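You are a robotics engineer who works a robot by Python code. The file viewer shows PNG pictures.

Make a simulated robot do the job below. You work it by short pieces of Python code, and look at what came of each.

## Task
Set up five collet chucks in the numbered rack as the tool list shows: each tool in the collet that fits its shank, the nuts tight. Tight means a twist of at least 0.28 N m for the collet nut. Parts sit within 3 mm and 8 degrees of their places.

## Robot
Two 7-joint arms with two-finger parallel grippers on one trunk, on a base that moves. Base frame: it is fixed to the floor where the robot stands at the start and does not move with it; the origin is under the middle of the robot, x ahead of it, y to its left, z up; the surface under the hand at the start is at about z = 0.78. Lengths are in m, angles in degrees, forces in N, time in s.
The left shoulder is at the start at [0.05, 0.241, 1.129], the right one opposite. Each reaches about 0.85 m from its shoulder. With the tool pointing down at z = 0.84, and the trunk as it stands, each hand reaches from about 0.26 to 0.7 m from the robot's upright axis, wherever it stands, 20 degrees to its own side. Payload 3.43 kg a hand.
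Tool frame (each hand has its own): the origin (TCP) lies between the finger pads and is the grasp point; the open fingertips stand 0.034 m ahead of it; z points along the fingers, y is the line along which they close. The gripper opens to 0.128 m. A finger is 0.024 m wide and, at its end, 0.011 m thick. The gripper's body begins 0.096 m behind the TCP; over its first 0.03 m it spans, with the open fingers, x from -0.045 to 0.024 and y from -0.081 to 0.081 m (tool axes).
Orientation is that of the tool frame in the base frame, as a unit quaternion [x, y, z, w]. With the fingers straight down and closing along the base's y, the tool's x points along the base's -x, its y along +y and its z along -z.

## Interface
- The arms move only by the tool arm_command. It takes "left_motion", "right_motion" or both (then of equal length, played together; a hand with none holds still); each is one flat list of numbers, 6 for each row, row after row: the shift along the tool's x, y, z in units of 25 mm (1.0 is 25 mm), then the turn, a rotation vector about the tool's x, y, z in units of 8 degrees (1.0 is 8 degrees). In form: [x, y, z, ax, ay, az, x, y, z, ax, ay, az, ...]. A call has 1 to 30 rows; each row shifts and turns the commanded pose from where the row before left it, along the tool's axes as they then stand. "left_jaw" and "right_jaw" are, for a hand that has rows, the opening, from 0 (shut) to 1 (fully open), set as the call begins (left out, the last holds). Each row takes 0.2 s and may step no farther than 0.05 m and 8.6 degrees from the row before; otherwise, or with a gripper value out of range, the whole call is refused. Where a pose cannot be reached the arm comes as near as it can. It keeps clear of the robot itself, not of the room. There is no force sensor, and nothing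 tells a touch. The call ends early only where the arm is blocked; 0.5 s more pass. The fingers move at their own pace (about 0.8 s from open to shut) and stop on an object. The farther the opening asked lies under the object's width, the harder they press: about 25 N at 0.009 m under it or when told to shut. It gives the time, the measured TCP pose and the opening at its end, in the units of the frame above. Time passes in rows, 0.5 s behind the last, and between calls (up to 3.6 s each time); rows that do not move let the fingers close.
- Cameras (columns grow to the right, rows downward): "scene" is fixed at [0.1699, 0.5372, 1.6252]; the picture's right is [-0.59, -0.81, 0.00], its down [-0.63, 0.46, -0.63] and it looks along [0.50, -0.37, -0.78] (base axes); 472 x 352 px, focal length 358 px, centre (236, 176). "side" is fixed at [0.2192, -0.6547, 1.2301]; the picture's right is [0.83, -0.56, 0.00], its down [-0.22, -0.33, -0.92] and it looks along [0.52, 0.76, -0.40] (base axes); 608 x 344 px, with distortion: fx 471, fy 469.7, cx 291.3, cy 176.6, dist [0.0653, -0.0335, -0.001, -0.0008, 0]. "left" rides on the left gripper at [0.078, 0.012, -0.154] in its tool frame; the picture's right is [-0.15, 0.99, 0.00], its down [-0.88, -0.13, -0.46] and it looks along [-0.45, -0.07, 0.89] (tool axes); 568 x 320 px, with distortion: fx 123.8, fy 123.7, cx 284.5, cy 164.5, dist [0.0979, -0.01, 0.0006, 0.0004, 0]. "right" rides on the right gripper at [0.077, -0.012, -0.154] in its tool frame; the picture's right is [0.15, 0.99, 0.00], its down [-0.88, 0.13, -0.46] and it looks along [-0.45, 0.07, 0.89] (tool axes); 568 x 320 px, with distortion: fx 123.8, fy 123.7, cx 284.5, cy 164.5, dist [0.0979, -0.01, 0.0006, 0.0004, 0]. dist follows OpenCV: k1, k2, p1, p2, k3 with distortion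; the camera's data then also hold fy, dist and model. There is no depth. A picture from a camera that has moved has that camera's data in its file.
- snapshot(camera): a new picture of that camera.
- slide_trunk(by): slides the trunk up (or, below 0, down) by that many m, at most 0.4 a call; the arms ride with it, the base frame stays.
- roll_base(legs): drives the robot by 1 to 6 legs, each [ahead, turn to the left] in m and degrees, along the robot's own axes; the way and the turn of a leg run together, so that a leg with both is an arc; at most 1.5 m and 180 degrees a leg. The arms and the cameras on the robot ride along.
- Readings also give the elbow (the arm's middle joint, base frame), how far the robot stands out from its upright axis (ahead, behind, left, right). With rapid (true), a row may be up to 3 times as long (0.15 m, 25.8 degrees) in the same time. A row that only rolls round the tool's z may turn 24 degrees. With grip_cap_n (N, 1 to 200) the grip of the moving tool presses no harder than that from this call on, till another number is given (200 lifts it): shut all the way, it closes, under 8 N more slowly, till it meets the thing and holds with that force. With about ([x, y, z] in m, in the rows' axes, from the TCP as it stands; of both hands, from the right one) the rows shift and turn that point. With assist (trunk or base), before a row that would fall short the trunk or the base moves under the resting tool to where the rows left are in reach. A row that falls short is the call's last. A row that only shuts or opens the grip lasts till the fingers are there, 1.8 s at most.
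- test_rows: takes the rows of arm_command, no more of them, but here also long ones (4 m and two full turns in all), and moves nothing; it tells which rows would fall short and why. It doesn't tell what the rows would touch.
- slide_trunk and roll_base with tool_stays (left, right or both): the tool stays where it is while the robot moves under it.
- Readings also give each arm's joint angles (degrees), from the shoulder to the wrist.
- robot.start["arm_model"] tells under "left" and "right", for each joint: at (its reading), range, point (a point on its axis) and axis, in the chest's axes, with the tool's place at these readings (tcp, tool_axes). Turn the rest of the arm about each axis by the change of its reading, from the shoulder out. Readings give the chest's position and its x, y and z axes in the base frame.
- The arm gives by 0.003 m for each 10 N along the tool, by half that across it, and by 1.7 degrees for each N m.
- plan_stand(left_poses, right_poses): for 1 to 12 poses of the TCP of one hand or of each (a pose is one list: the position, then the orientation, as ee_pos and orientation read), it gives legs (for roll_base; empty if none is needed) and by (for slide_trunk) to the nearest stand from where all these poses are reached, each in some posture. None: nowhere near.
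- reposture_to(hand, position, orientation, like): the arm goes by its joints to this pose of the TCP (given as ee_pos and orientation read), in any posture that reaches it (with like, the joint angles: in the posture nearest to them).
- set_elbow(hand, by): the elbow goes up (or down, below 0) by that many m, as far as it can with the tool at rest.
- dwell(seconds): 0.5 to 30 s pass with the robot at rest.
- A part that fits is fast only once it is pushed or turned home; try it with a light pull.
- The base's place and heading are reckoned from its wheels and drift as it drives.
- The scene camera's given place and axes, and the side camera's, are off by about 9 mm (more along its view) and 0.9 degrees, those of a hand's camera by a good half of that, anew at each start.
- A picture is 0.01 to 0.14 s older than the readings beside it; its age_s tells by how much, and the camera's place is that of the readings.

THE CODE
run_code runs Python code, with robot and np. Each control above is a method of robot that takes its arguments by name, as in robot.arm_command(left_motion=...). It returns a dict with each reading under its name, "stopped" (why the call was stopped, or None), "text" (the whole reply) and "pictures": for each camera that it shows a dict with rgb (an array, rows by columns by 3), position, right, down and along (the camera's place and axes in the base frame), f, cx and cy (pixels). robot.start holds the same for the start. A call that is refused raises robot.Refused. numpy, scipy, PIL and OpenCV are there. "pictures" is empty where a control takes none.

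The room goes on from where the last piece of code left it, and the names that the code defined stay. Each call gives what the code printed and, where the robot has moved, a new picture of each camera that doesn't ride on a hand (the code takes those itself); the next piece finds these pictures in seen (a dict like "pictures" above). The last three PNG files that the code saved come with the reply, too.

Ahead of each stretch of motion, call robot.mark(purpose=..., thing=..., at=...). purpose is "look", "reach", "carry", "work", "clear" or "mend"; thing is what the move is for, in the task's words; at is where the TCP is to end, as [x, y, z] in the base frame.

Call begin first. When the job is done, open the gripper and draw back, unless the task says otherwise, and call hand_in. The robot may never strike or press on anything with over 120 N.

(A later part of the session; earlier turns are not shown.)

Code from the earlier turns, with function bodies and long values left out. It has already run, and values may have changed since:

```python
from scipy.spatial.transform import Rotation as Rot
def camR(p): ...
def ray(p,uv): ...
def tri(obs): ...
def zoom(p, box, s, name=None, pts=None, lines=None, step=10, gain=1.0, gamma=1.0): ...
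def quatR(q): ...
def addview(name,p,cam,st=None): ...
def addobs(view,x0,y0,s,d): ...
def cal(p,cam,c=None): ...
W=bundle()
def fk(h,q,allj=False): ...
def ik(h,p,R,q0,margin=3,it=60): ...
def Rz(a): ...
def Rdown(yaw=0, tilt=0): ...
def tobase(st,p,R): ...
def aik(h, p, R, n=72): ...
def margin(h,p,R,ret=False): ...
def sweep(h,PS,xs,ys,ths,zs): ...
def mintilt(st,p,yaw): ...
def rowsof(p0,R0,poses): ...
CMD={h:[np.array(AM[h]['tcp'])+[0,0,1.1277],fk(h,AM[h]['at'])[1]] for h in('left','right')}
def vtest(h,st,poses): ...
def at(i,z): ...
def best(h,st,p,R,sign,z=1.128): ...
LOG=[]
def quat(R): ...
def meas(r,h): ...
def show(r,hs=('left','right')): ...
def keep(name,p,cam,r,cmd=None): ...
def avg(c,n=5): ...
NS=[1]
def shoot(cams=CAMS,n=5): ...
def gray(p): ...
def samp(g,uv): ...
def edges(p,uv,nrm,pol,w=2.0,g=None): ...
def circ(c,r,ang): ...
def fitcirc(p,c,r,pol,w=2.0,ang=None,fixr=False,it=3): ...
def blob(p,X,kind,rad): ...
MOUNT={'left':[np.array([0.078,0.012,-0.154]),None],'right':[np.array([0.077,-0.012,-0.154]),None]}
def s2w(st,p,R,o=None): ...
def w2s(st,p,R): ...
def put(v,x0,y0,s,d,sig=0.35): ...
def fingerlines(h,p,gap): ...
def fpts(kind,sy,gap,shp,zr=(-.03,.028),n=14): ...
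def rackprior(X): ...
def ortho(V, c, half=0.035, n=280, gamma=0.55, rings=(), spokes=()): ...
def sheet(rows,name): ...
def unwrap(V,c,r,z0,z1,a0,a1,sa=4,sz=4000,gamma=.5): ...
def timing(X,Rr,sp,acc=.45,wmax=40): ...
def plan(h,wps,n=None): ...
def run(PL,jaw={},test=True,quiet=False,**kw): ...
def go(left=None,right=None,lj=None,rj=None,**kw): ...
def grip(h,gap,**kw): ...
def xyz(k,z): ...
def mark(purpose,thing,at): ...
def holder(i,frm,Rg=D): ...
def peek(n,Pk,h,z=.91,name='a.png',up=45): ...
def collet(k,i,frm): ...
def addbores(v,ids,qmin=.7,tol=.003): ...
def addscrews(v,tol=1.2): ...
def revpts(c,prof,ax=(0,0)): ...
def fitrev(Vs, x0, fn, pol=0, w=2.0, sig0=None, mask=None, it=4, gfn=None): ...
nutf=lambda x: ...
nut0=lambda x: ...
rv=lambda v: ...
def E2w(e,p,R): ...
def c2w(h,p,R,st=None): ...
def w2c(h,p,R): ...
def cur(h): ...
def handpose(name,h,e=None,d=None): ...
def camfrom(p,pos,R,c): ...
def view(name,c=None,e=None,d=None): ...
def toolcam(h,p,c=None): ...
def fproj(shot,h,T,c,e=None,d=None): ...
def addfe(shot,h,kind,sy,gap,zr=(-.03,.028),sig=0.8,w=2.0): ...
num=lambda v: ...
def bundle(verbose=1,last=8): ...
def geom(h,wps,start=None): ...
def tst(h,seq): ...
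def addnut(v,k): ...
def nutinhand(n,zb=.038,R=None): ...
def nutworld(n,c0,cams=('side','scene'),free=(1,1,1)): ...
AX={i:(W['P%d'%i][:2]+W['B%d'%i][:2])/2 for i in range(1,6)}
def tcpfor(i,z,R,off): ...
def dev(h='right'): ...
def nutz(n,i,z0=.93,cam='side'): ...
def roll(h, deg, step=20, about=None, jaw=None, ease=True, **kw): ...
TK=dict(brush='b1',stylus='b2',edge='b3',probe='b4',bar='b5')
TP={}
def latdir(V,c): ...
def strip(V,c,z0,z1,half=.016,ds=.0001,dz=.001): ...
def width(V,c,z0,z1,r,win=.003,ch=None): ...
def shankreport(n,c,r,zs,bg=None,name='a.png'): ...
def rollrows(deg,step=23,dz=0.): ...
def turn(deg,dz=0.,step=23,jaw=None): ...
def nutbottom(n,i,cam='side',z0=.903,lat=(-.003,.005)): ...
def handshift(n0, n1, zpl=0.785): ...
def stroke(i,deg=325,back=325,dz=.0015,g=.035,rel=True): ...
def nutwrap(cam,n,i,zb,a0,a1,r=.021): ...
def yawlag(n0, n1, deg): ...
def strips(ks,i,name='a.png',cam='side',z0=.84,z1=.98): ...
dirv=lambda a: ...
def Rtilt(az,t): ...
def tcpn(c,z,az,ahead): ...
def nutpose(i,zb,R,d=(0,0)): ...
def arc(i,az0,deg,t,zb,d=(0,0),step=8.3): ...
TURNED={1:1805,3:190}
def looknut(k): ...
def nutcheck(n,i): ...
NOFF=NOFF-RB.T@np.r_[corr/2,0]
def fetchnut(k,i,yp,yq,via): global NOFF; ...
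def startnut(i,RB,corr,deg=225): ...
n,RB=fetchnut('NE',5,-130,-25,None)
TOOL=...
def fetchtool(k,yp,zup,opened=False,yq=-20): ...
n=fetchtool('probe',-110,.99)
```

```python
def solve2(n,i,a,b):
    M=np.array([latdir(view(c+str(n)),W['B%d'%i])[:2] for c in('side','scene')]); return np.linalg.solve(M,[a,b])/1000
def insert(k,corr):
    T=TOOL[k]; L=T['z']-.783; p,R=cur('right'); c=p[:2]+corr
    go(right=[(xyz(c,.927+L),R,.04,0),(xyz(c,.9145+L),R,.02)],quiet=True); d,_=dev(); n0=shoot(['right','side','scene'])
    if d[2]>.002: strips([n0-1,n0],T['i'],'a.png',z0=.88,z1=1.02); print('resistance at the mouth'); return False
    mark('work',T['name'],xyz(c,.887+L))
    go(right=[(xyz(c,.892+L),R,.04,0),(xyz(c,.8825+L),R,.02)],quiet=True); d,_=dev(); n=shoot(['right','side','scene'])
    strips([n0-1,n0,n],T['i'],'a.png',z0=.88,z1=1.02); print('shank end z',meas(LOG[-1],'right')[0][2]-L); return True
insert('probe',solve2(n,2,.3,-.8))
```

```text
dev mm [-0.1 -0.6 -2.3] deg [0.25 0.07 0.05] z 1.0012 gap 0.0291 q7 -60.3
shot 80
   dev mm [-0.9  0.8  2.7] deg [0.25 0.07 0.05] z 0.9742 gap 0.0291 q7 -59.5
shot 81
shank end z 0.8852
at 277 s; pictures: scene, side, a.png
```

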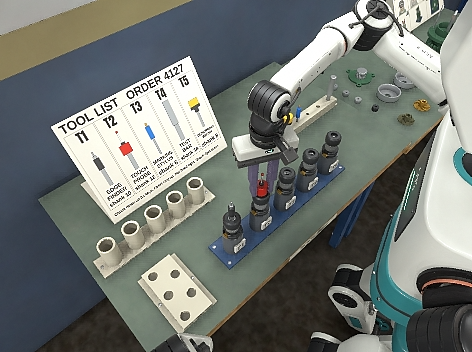

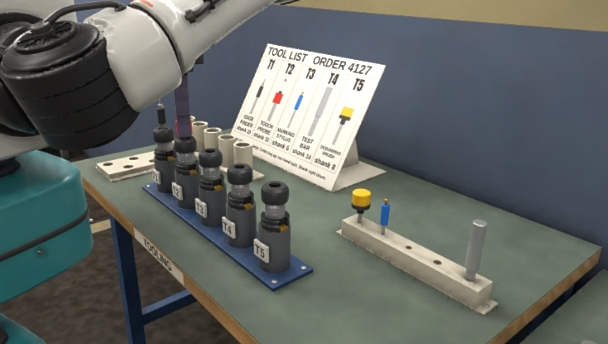

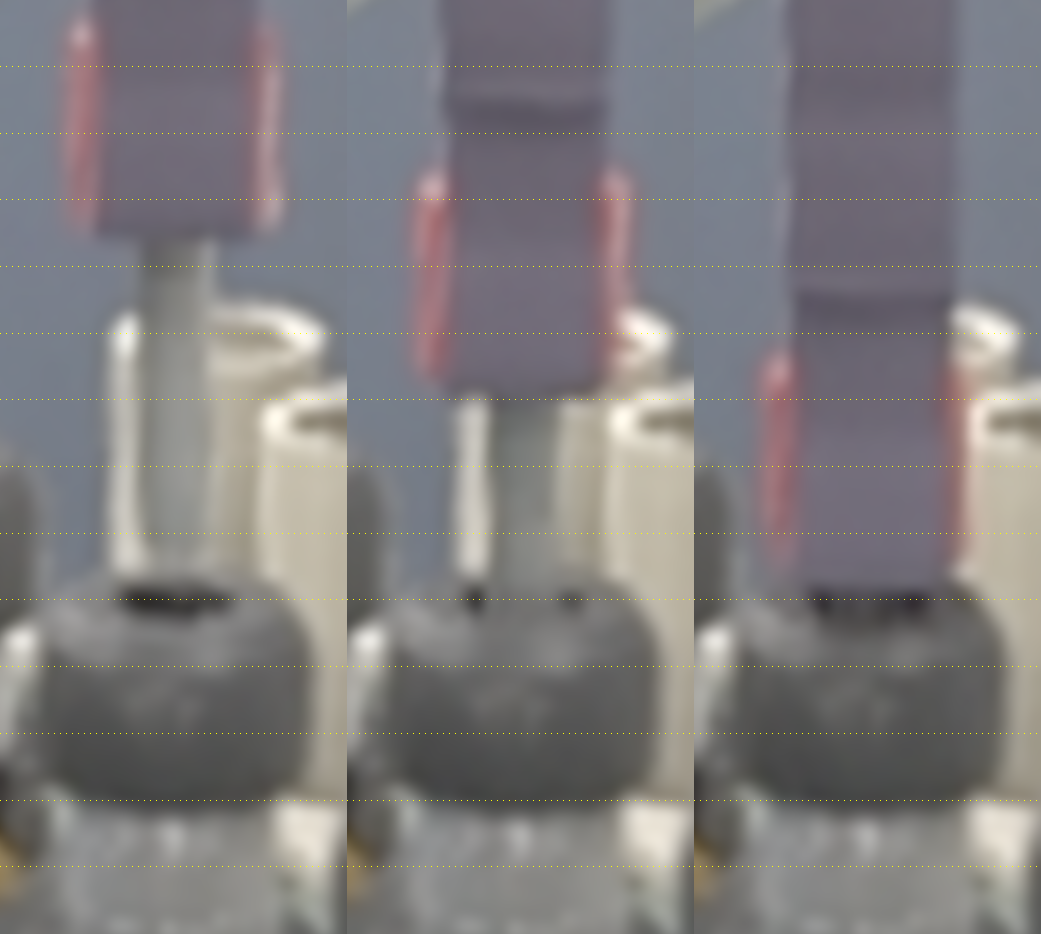

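```python
def camlag():
    p=robot.snapshot(camera='right')['pictures']['right']; R=CMD['right'][1]
    return np.degrees(Rot.from_matrix(camR(p)@MOUNT['right'][1].T@R.T).as_rotvec())[2]
def tighten(i,c=None,y0=80,full=335,goal=1495):
    c=W['B%d'%i][:2] if c is None else c; R0=Rdown(y0)
    t=tst('right',[(xyz(c,.938),R0)]+[(xyz(c,.938),Rdown(y0-full*j/12)) for j in range(1,13)]); assert 'every' in t,t
    mark('reach','collet nut',xyz(c,.938)); grip('right',.052,quiet=True)
    go(right=[(xyz(c,.938),R0,.1)],quiet=True); dev()
    n=shoot(['right','side','scene']); print('start',nutbottom(n,i)); ks=[n]
    mark('work','collet nut',xyz(c,.933)); rem=goal-TURNED[i]; m=int(np.ceil(rem/full))
    for j in range(m):
        last=j==m-1; deg=goal-TURNED[i] if last else full
        grip('right',0 if last else .035,quiet=True); turn(deg,.0013); TURNED[i]+=deg; d,a=dev()
        n=shoot(['right','side']); print('turned',TURNED[i],'nut bottom',nutbottom(n,i,lat=(0,.006)),'lag',round(a[2],2),round(camlag(),2))
        if not last: grip('right',.052,quiet=True); turn(-deg,0,24)
    ks.append(n); return ks,a[2]
def nudge(i,lag,nmax=7,step=5):
    for j in range(nmax):
        if lag>.8 or LOG[-1]['right_joint angles'][6]>165: break
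        roll('right',step,step,ease=False); TURNED[i]+=step; lag=dev()[1][2]; print('   cam lag',round(camlag(),2))
    print('lag %.2f deg = %.2f Nm'%(lag,lag/1.7)); return lag
ks,lag=tighten(2); lag=nudge(2,lag); n=shoot(['right','side','scene']); strips([ks[0],n],2,'a.png',z0=.85,z1=1.01)
```

```text
dev mm [-0.6  0.1 -0.8] deg [-0.15  0.18  0.43] z 0.9372 gap 0.052 q7 -157.0
shot 82
start 904.45
turn 335 t 286.2 None ["right joints allow a turn about the tool's z of: [20.0, -350.0]"]
   dev mm [-1.   0.1 -2.5] deg [ 0.23  0.11 -0.12] z 0.9342 gap 0.0414 q7 160.8
shot 83
turned 545 nut bottom 903.49 lag -0.12 -0.23
turn -335 t 290.7 None ["right joints allow a turn about the tool's z of: [360.0, -10.0]"]
turn 335 t 295.2 None ["right joints allow a turn about the tool's z of: [20.0, -350.0]"]
   dev mm [-0.8 -1.2 -2.2] deg [-0.16 -0.02 -0.12] z 0.9332 gap 0.0414 q7 162.0
shot 84
turned 880 nut bottom 902.2 lag -0.12 -0.33
turn -335 t 299.3 None ["right joints allow a turn about the tool's z of: [360.0, -10.0]"]
turn 335 t 303.8 None ["right joints allow a turn about the tool's z of: [20.0, -350.0]"]
   dev mm [-1.   0.1 -1.8] deg [ 0.16  0.02 -0.05] z 0.9323 gap 0.0418 q7 163.0
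shot 85
turned 1215 nut bottom 901.36 lag -0.05 -0.2
turn -335 t 307.9 None ["right joints allow a turn about the tool's z of: [360.0, -10.0]"]
turn 280 t 312.2 None ["right joints allow a turn about the tool's z of: [80.0, -290.0]"]
   dev mm [-1.  -0.5 -1.1] deg [0.15 0.21 0.98] z 0.9317 gap 0.0427 q7 114.3
shot 86
turned 1495 nut bottom 894.02 lag 0.98 0.86
lag 0.98 deg = 0.57 Nm
shot 87
at 312 s; pictures: scene, side, a.png
```

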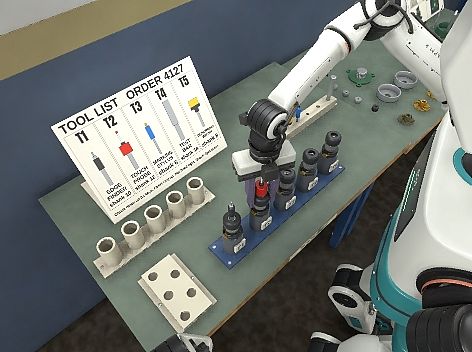

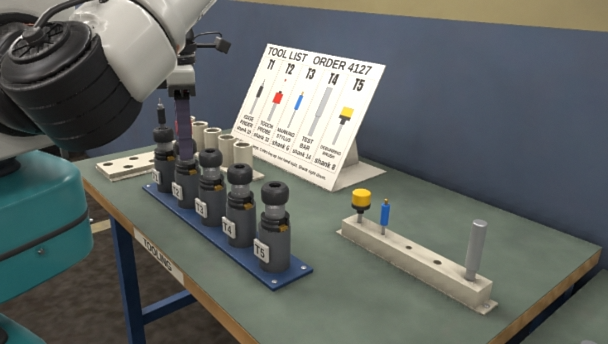

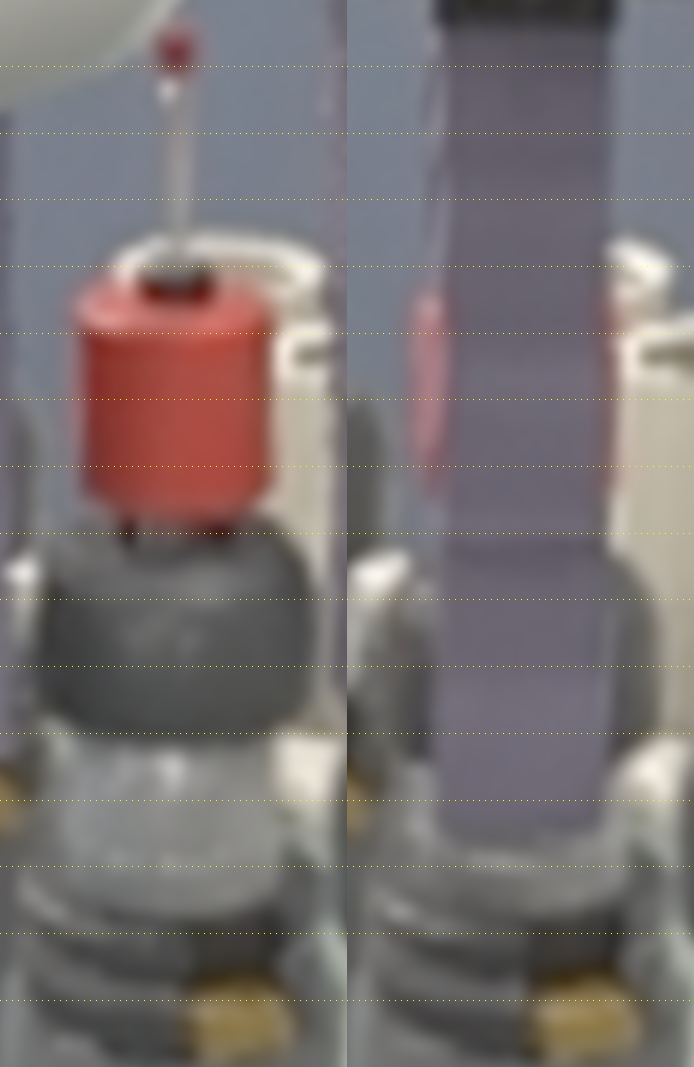

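```python
TW={1:.69}
def letgo(i):
    n0=NS[0]; mark('clear','collet nut',xyz('B%d'%i,1.045)); grip('right',.052,quiet=True); m=shoot(['right','side']); x=handshift(n0,m); TW[i]=round(-x[5]/1.7,2); print('twist from spring-back',TW[i])
letgo(2); assert TW[2]>.33
n=fetchtool('stylus',-110,1.045,True)
print('T2 nut bottom',nutbottom(n,2),'T1',nutbottom(n,1))
```

```text
shot 88
   shift mm [ 1.39 -1.56  0.61] deg [ 0.05  0.23 -1.05] n 22615 res 2.61
twist from spring-back 0.62
every row is in reach
   dev mm [-0.5  1.2 -1.8] deg [ 0.25  0.04 -0.11] z 0.8762 gap 0.0501 q7 -20.1
shot 89
seen off [-1.5 -0.3] 0.85
0.0129
   dev mm [-1.6  0.3  0.1] deg [-0.02 -0.11  0.05] z 1.0321 gap 0.0129 q7 -61.2
shot 90
side lat [ 0.92 -0.4 ] [(0.95, (np.float64(-0.25), np.float64(5.3)), (np.float64(-0.05), np.float64(5.5))), (0.96, (np.float64(-0.6), np.float64(4.0)), (np.float64(-0.1), np.float64(5.2))), (0.97, (np.float64(-0.7), np.float64(5.2)), (np.float64(-0.1), np.float64(6.2)))]
scene lat [-0.76 -0.65] [(0.95, (np.float64(1.95), np.float64(3.9)), (np.float64(-0.55), np.float64(7.9))), (0.96, (np.float64(0.4), np.float64(5.4)), (np.float64(0.15), np.float64(8.1))), (0.97, (np.float64(0.5), np.float64(7.2)), (np.float64(0.9), np.float64(7.6)))]
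side nut (np.float64(0.3), np.float64(42.6))
scene nut (np.float64(0.85), np.float64(42.3))
T2 nut bottom 900.23 T1 899.87
at 323 s; pictures: scene, side, b.png, c.png
```

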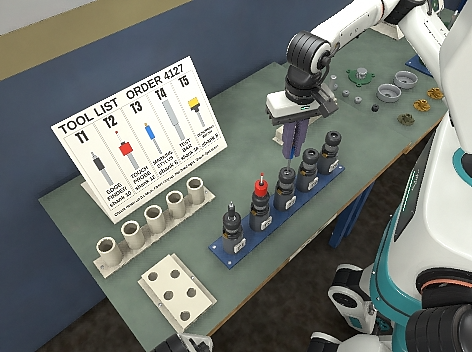

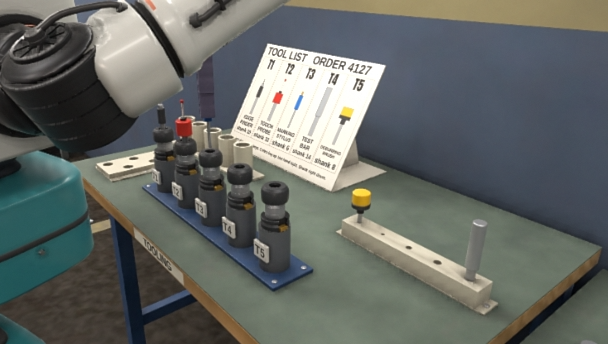

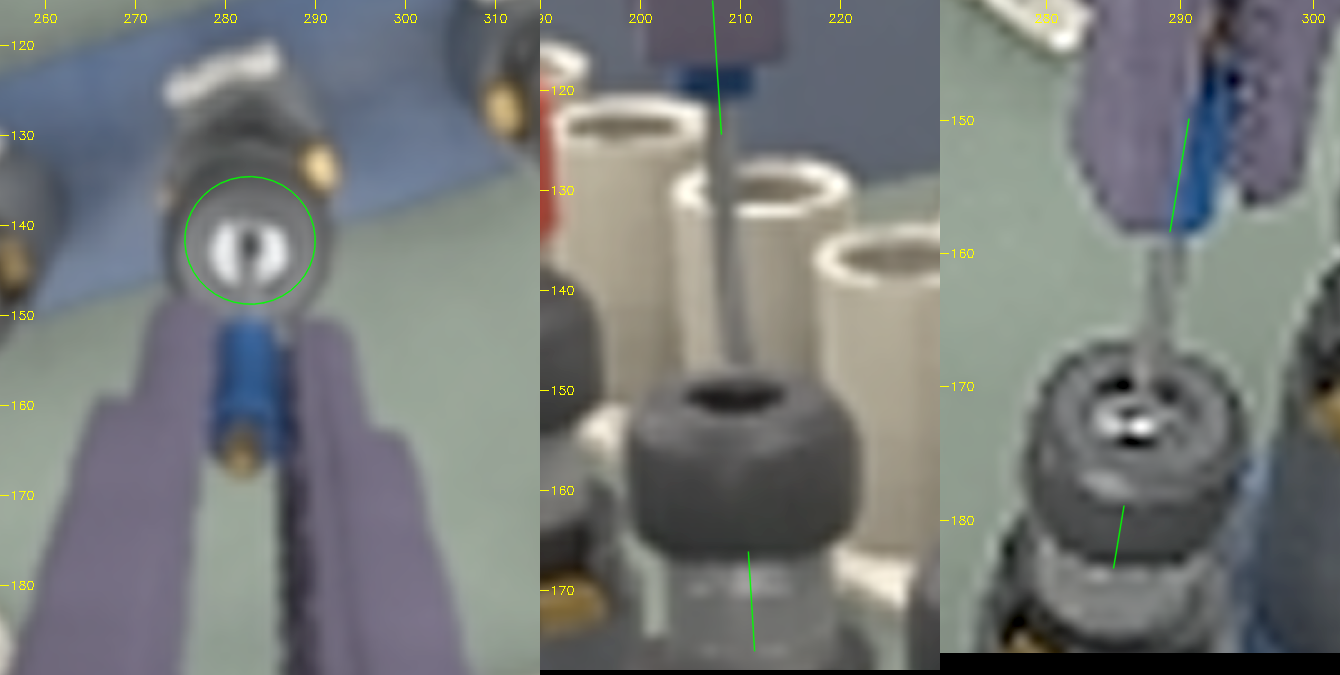

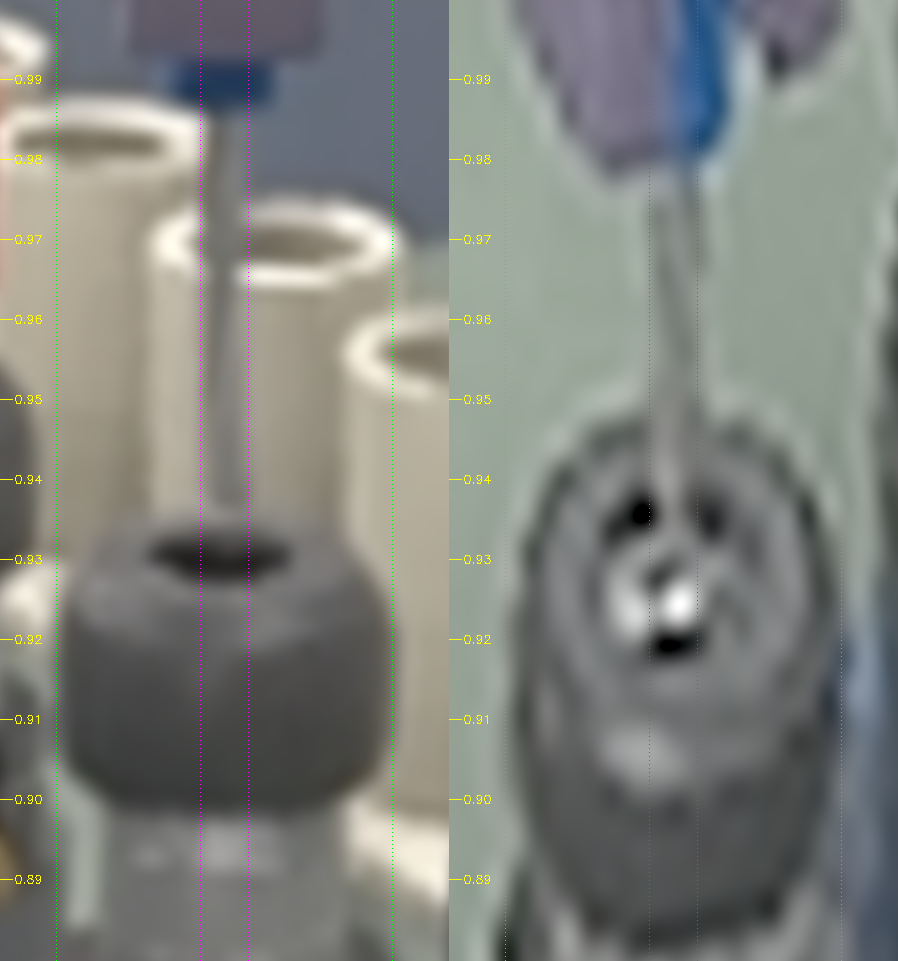

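```python
ok=insert('stylus',solve2(n,3,.1,0))
```

```text
dev mm [-1.1  0.4 -1.7] deg [ 0.21 -0.15  0.05] z 1.0078 gap 0.0129 q7 -60.4
shot 91
   dev mm [-1.6  0.4  3.4] deg [ 0.19 -0.27  0.05] z 0.9809 gap 0.0129 q7 -59.4
shot 92
shank end z 0.8859
at 326 s; pictures: scene, side, a.png
```

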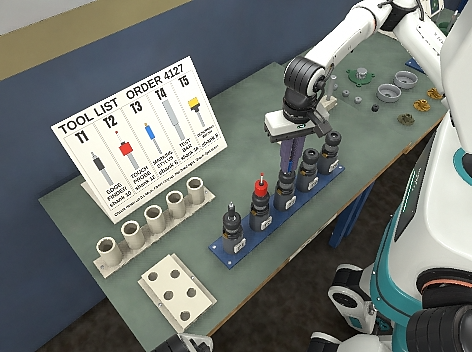

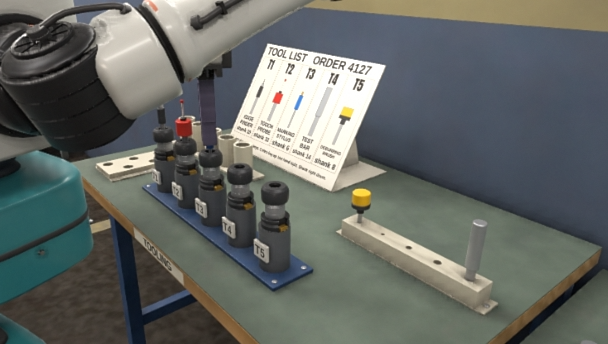

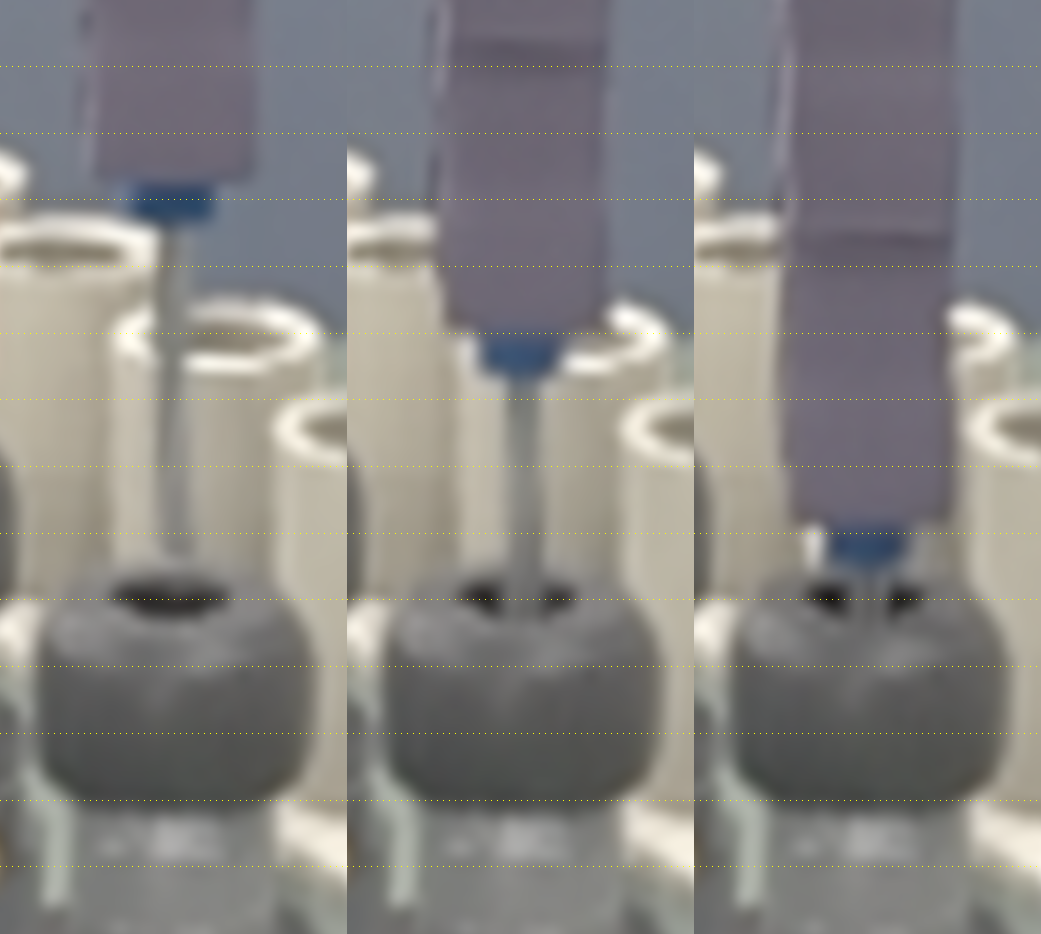

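```python
ks,lag=tighten(3); lag=nudge(3,lag); n=shoot(['right','side','scene']); strips([ks[0],n],3,'a.png',z0=.85,z1=1.01)
```

```text
dev mm [-1.1  0.6  0.2] deg [-0.09 -0.07 -0.05] z 0.9382 gap 0.0516 q7 -156.2
shot 93
start 905.42
turn 335 t 334.4 None ["right joints allow a turn about the tool's z of: [20.0, -350.0]"]
   dev mm [-0.4  0.1  0. ] deg [0.16 0.02 0.04] z 0.9367 gap 0.0424 q7 166.0
shot 94
turned 525 nut bottom 904.34 lag 0.04 -0.05
turn -335 t 338.9 None ["right joints allow a turn about the tool's z of: [350.0, -10.0]"]
turn 335 t 343.4 None ["right joints allow a turn about the tool's z of: [20.0, -350.0]"]
   dev mm [-2.1 -1.   0.3] deg [ 0.25 -0.05  0.04] z 0.9357 gap 0.0416 q7 166.4
shot 95
turned 860 nut bottom 902.74 lag 0.04 -0.09
turn -335 t 348.2 None ["right joints allow a turn about the tool's z of: [350.0, -10.0]"]
turn 335 t 352.3 None ["right joints allow a turn about the tool's z of: [20.0, -350.0]"]
   dev mm [-0.8 -0.4 -0.7] deg [ 0.25 -0.05  0.2 ] z 0.9334 gap 0.0415 q7 167.4
shot 96
turned 1195 nut bottom 901.44 lag 0.2 0.05
turn -335 t 356.9 None ["right joints allow a turn about the tool's z of: [350.0, -10.0]"]
turn 300 t 361.7 None ["right joints allow a turn about the tool's z of: [50.0, -310.0]"]
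   dev mm [-0.2 -1.2  0.2] deg [-0.04 -0.11  0.68] z 0.933 gap 0.0422 q7 135.8
shot 97
turned 1495 nut bottom 894.13 lag 0.68 0.42
roll 5 t 362.3 None ["right joints allow a turn about the tool's z of: [50.0, -320.0]"]
   dev mm [-0.4 -1.1  0.2] deg [ 0.06 -0.15  0.06] z 0.933 gap 0.042 q7 140.9
   cam lag 0.05
roll 5 t 362.8 None ["right joints allow a turn about the tool's z of: [40.0, -320.0]"]
   dev mm [-0.4 -1.2  0.2] deg [-0.05 -0.1   0.14] z 0.933 gap 0.0414 q7 145.6
   cam lag -0.1
roll 5 t 363.2 None ["right joints allow a turn about the tool's z of: [40.0, -330.0]"]
   dev mm [-0.6 -1.   0.2] deg [-0.11 -0.2   1.34] z 0.933 gap 0.0415 q7 149.1
   cam lag 1.35
lag 1.34 deg = 0.79 Nm
shot 98
at 363 s; pictures: scene, side, a.png
```

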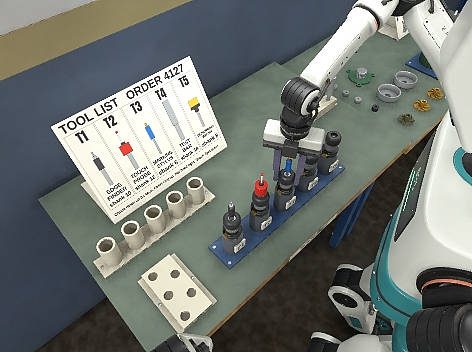

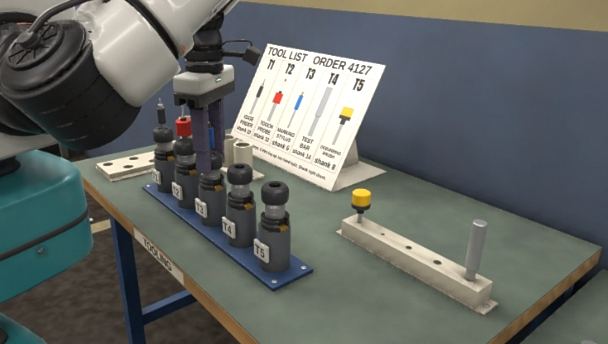

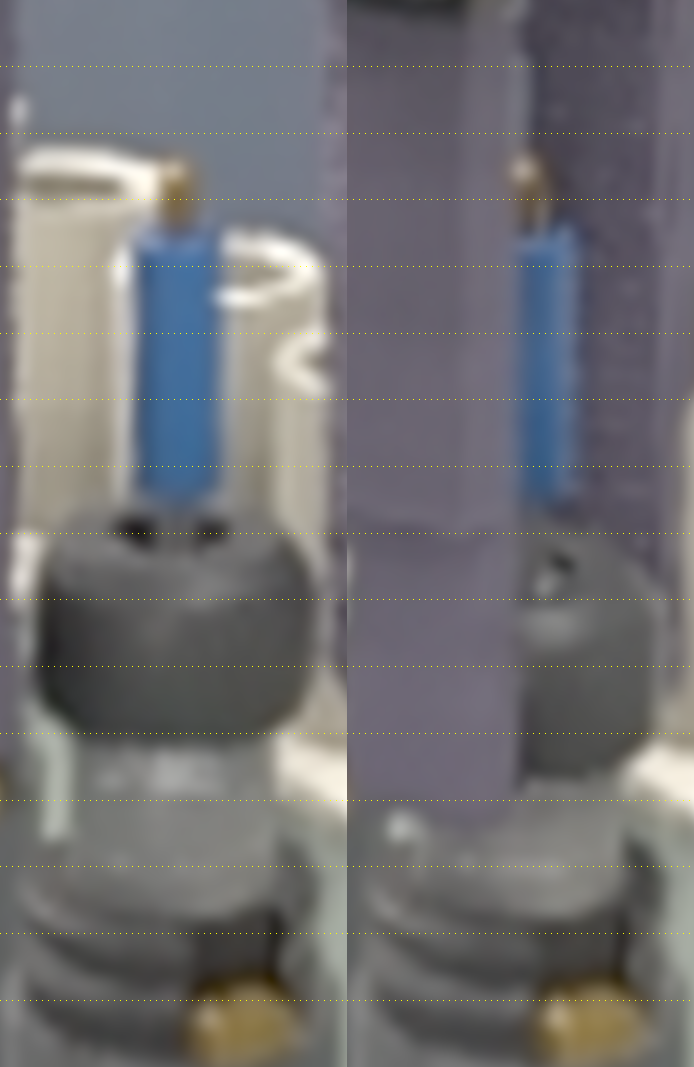

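```python
letgo(3); assert TW[3]>.33
n=fetchtool('bar',-120,1.03,True)
print('T3 nut bottom',nutbottom(n,3))
```

```text
shot 99
   shift mm [ 0.23 -0.11  0.32] deg [ 0.01  0.11 -1.34] n 18667 res 2.17
twist from spring-back 0.79
every row is in reach
   dev mm [-0.9 -0.1 -1.8] deg [-0.1  -0.06  0.09] z 0.8822 gap 0.0503 q7 -33.7
shot 100
seen off [-1.8 -0.3] 0.62
0.0197
   dev mm [-1.  -0.4 -0.9] deg [ 0.11 -0.02 -0.06] z 1.0371 gap 0.0197 q7 -66.3
shot 101
side lat [ 0.89 -0.46] [(0.95, (np.float64(0.45), np.float64(13.5)), (np.float64(0.85), np.float64(13.9))), (0.96, (np.float64(0.6), np.float64(13.2)), (np.float64(0.85), np.float64(13.7))), (0.97, (np.float64(0.8), np.float64(13.0)), (np.float64(0.85), np.float64(12.9)))]
scene lat [-0.81 -0.58] [(0.95, (np.float64(0.9), np.float64(12.8)), (np.float64(-0.85), np.float64(13.9))), (0.96, (np.float64(-0.45), np.float64(13.7)), (np.float64(-0.15), np.float64(11.5))), (0.97, (np.float64(-0.4), np.float64(13.8)), (np.float64(-0.95), np.float64(13.3)))]
side nut (np.float64(0.45), np.float64(42.9))
scene nut (np.float64(-0.75), np.float64(42.9))
T3 nut bottom 900.29
at 374 s; pictures: scene, side, b.png, c.png
```

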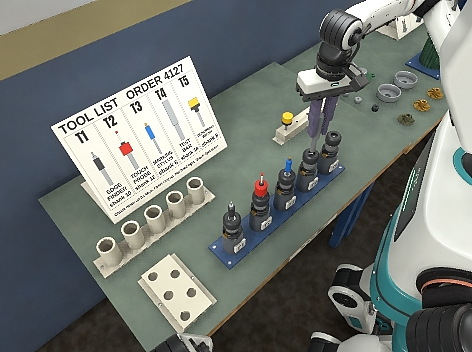

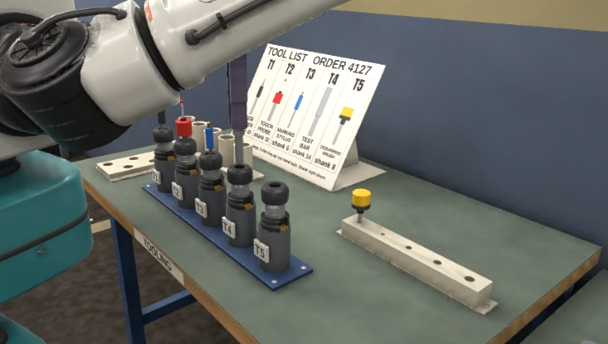

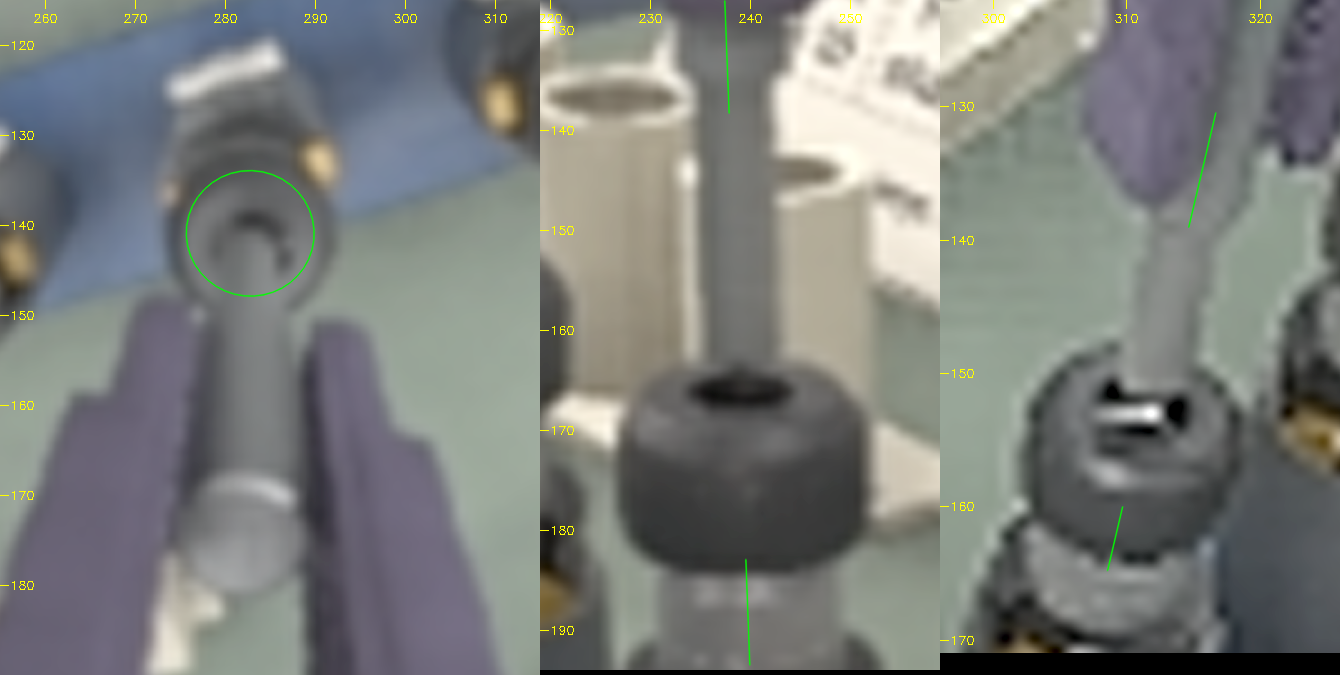

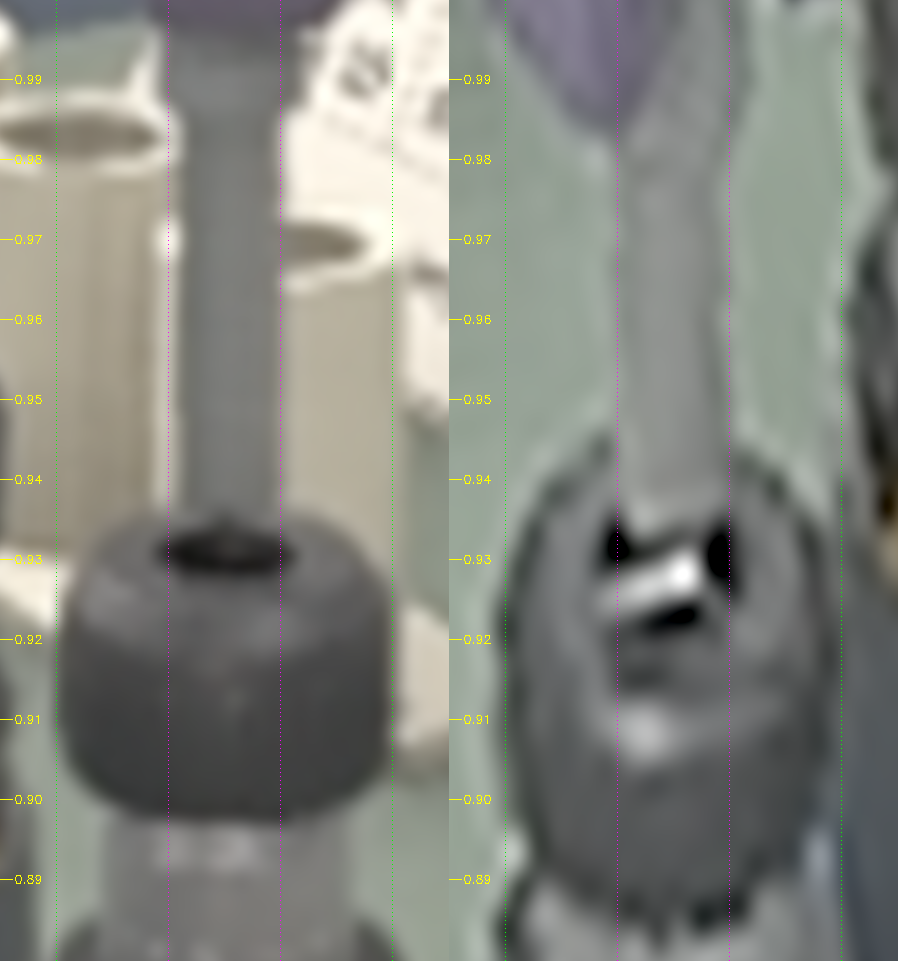

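```python
ok=insert('bar',solve2(n,4,-.3,-.1))
```

```text
dev mm [-1.  -0.7 -1.7] deg [-0.   -0.   -0.06] z 1.0138 gap 0.0197 q7 -65.3
shot 102
   dev mm [-0.5 -1.2  2.1] deg [ 0.09 -0.13 -0.06] z 0.9856 gap 0.0197 q7 -64.6
shot 103
shank end z 0.8846
at 377 s; pictures: scene, side, a.png
```

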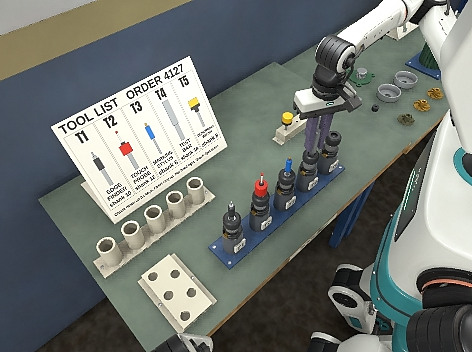

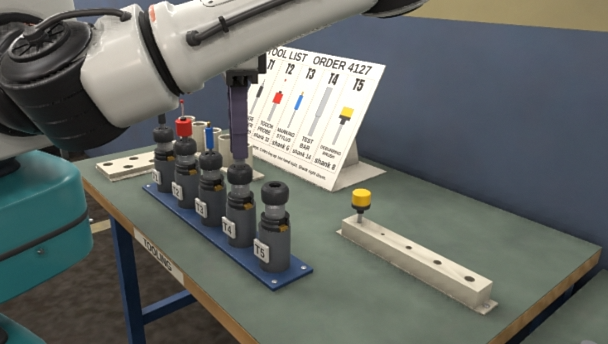

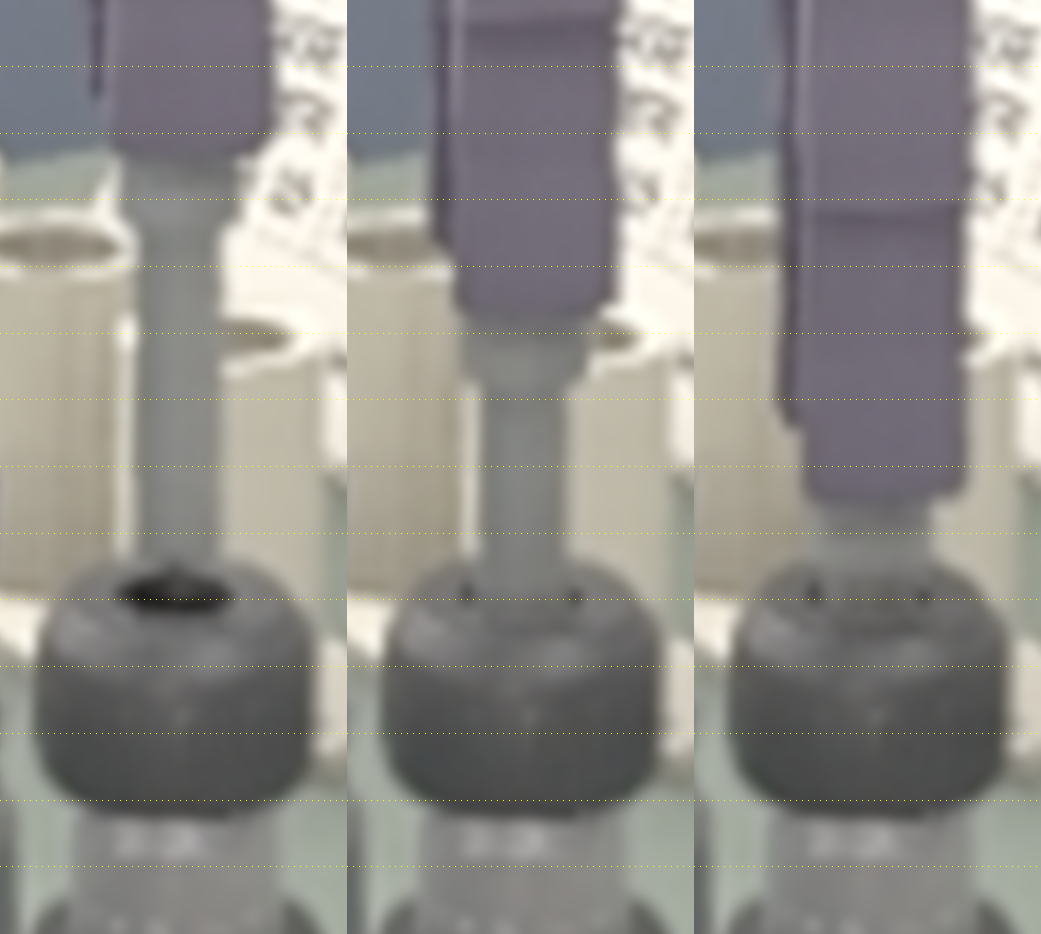

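```python
ks,lag=tighten(4,y0=80,full=328); lag=nudge(4,lag); n=shoot(['right','side','scene']); strips([ks[0],n],4,'a.png',z0=.85,z1=1.03)
```

```text
dev mm [-1.   0.8 -0.4] deg [ 0.15 -0.18 -0.05] z 0.9376 gap 0.0516 q7 -161.9
shot 104
start 905.77
turn 328 t 385.6 None ["right joints allow a turn about the tool's z of: [20.0, -340.0]"]
   dev mm [-1.3  0.2 -1.2] deg [-0.06 -0.09  0.1 ] z 0.9355 gap 0.0427 q7 161.4
shot 105
turned 553 nut bottom 904.08 lag 0.1 0.07
turn -328 t 389.8 None ["right joints allow a turn about the tool's z of: [350.0, -10.0]"]
turn 328 t 394.5 None ["right joints allow a turn about the tool's z of: [20.0, -340.0]"]
   dev mm [-0.3  0.5 -0.1] deg [ 0.    0.   -0.31] z 0.9353 gap 0.0424 q7 162.2
shot 106
turned 881 nut bottom 902.77 lag -0.31 -0.41
turn -328 t 398.8 None ["right joints allow a turn about the tool's z of: [350.0, -10.0]"]
turn 328 t 403.8 None ["right joints allow a turn about the tool's z of: [20.0, -340.0]"]
   dev mm [-1.   0.4 -1.3] deg [ 0.    0.   -0.15] z 0.9328 gap 0.0419 q7 162.6
shot 107
turned 1209 nut bottom 902.19 lag -0.15 -0.2
turn -328 t 408.9 None ["right joints allow a turn about the tool's z of: [350.0, -10.0]"]
turn 286 t 413.5 None ["right joints allow a turn about the tool's z of: [60.0, -290.0]"]
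   dev mm [-1.   0.8 -0.4] deg [ 0.11 -0.03 -0.4 ] z 0.9324 gap 0.0419 q7 121.8
shot 108
turned 1495 nut bottom 911.04 lag -0.4 -0.42
roll 5 t 414.0 None ["right joints allow a turn about the tool's z of: [50.0, -300.0]"]
   dev mm [-1.3  1.  -0.4] deg [0.   0.   0.93] z 0.9324 gap 0.0412 q7 125.7
   cam lag 0.7
lag 0.93 deg = 0.55 Nm
shot 109
at 414 s; pictures: scene, side, a.png
```

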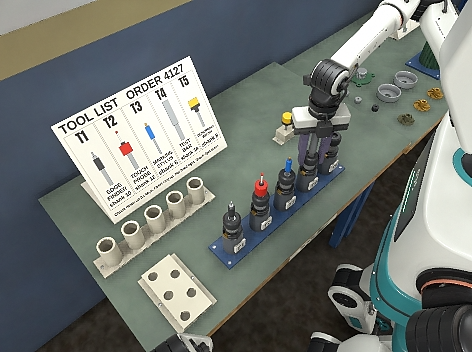

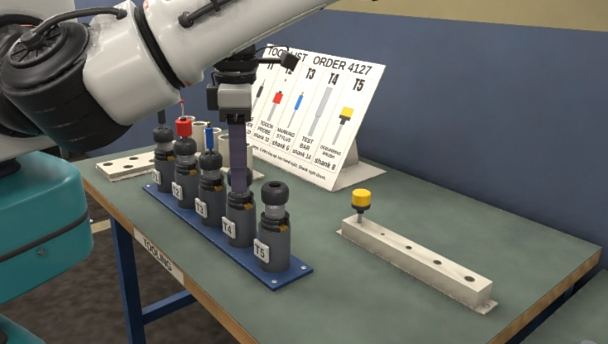

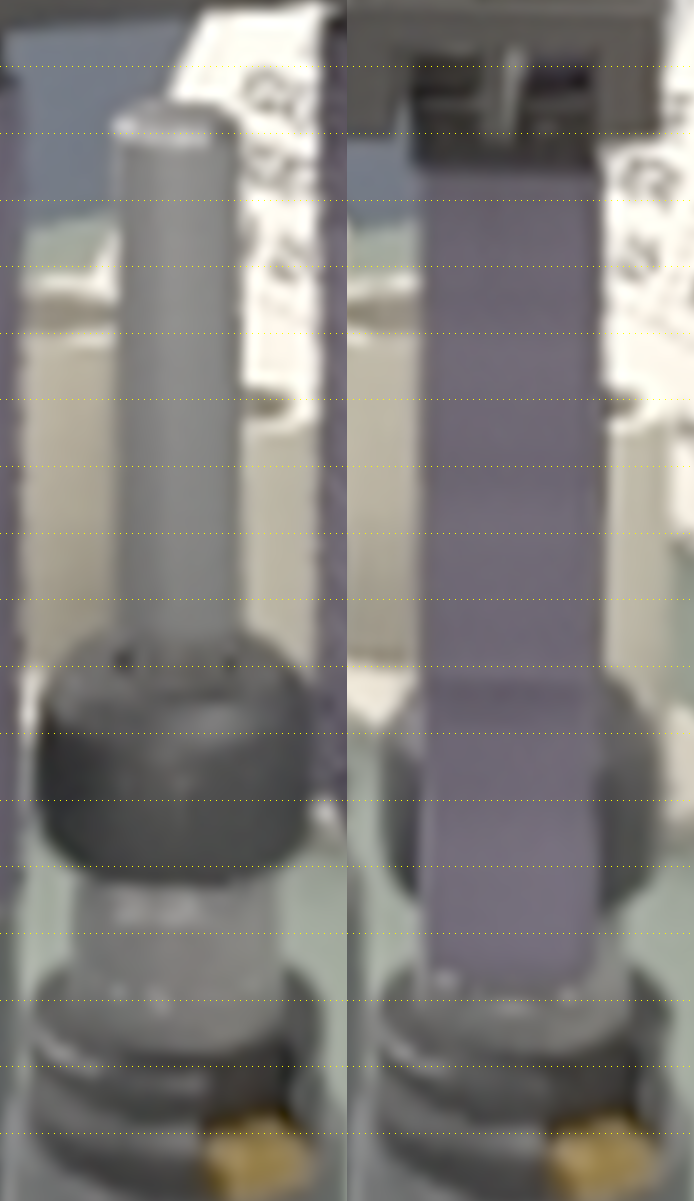

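```python
letgo(4); assert TW[4]>.33
n=fetchtool('brush',-110,1.058,True)
print('T4 nut bottom',nutbottom(n,4))
```

```text
shot 110
   shift mm [-0.13 -0.2  -0.16] deg [-0.01 -0.02 -0.96] n 12715 res 2.22
twist from spring-back 0.56
every row is in reach
   dev mm [-0.6 -0.3 -1.7] deg [-0.09 -0.07  0.14] z 0.8753 gap 0.0502 q7 -12.8
shot 111
seen off [1.1 0.2] 0.68
0.0332
   dev mm [-1.9 -0.  -0.6] deg [-0.   -0.   -0.19] z 1.0304 gap 0.0332 q7 -74.4
shot 112
side lat [ 0.85 -0.53] [(0.95, (np.float64(-0.35), np.float64(7.7)), (np.float64(-1.2), np.float64(7.6))), (0.96, (np.float64(-0.35), np.float64(7.5)), (np.float64(-0.65), np.float64(8.3))), (0.97, (np.float64(-0.35), np.float64(7.3)), (np.float64(-0.75), np.float64(7.1)))]
scene lat [-0.85 -0.53] [(0.95, (np.float64(1.0), np.float64(8.6)), (np.float64(1.4), np.float64(9.0))), (0.96, (np.float64(0.8), np.float64(8.2)), (np.float64(0.55), np.float64(7.7))), (0.97, (np.float64(1.0), np.float64(7.0)), (np.float64(0.2), np.float64(7.2)))]
side nut (np.float64(0.55), np.float64(43.1))
scene nut (np.float64(0.85), np.float64(42.1))
T4 nut bottom 900.64
at 426 s; pictures: scene, side, b.png, c.png
```

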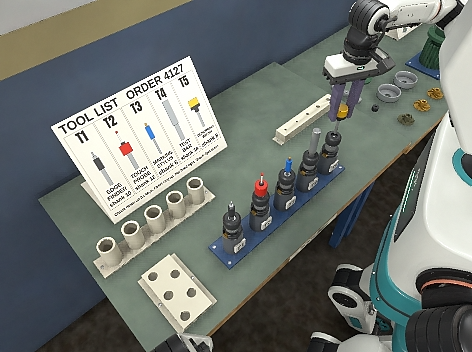

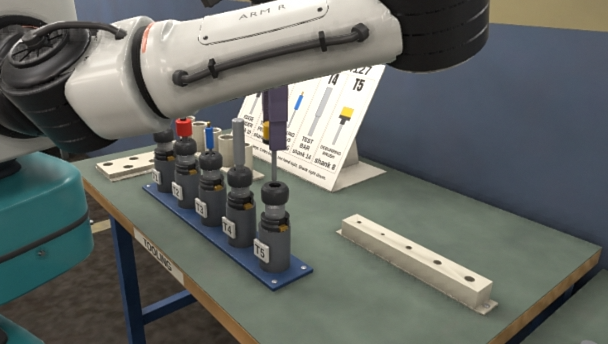

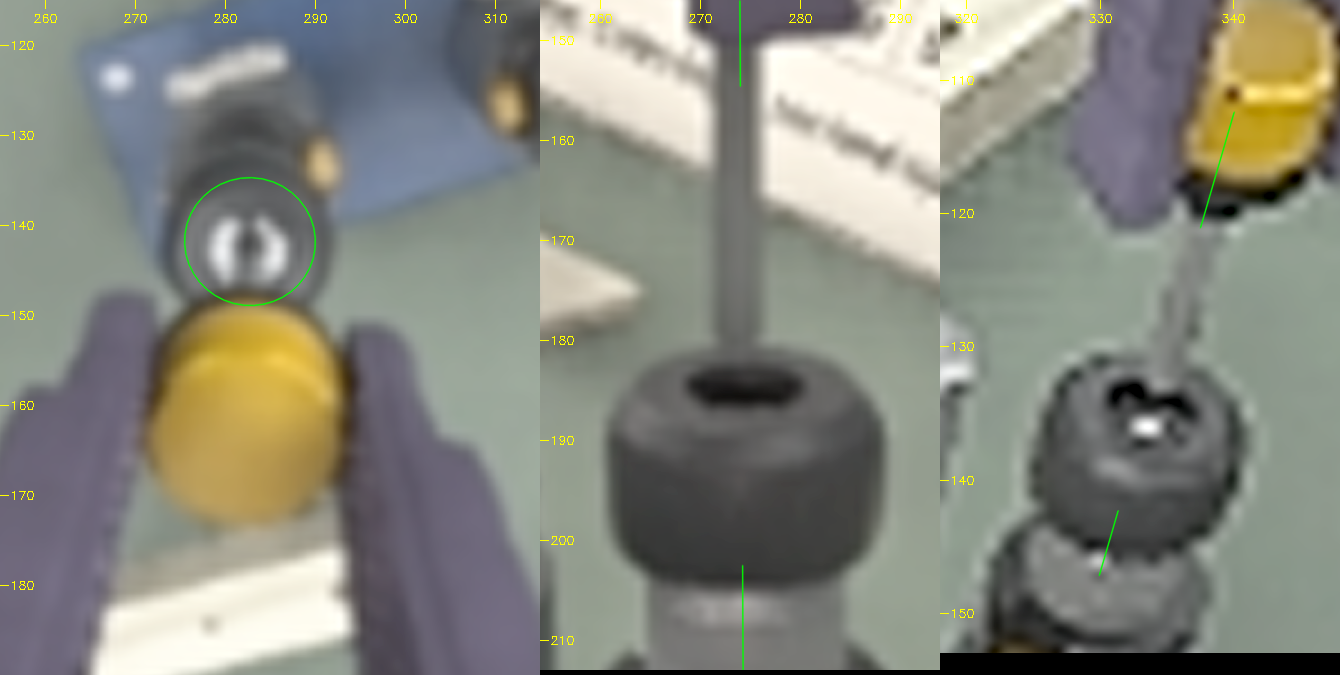

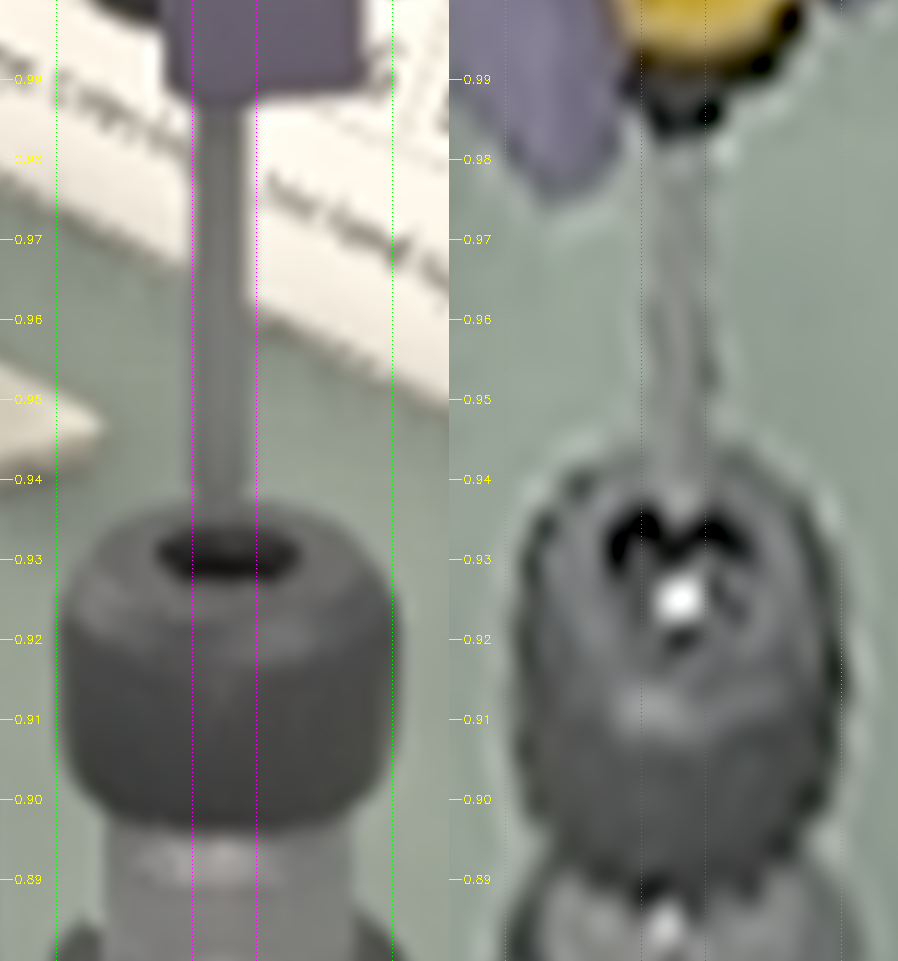

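```python
ok=insert('brush',solve2(n,5,.7,-.4))
```

```text
dev mm [-0.1  1.  -1.7] deg [-0.   -0.   -0.19] z 1.0068 gap 0.0332 q7 -74.2
shot 113
   dev mm [-1.   1.   2.4] deg [-0.02 -0.11 -0.19] z 0.9789 gap 0.0332 q7 -74.0
shot 114
shank end z 0.8849
at 428 s; pictures: scene, side, a.png
```

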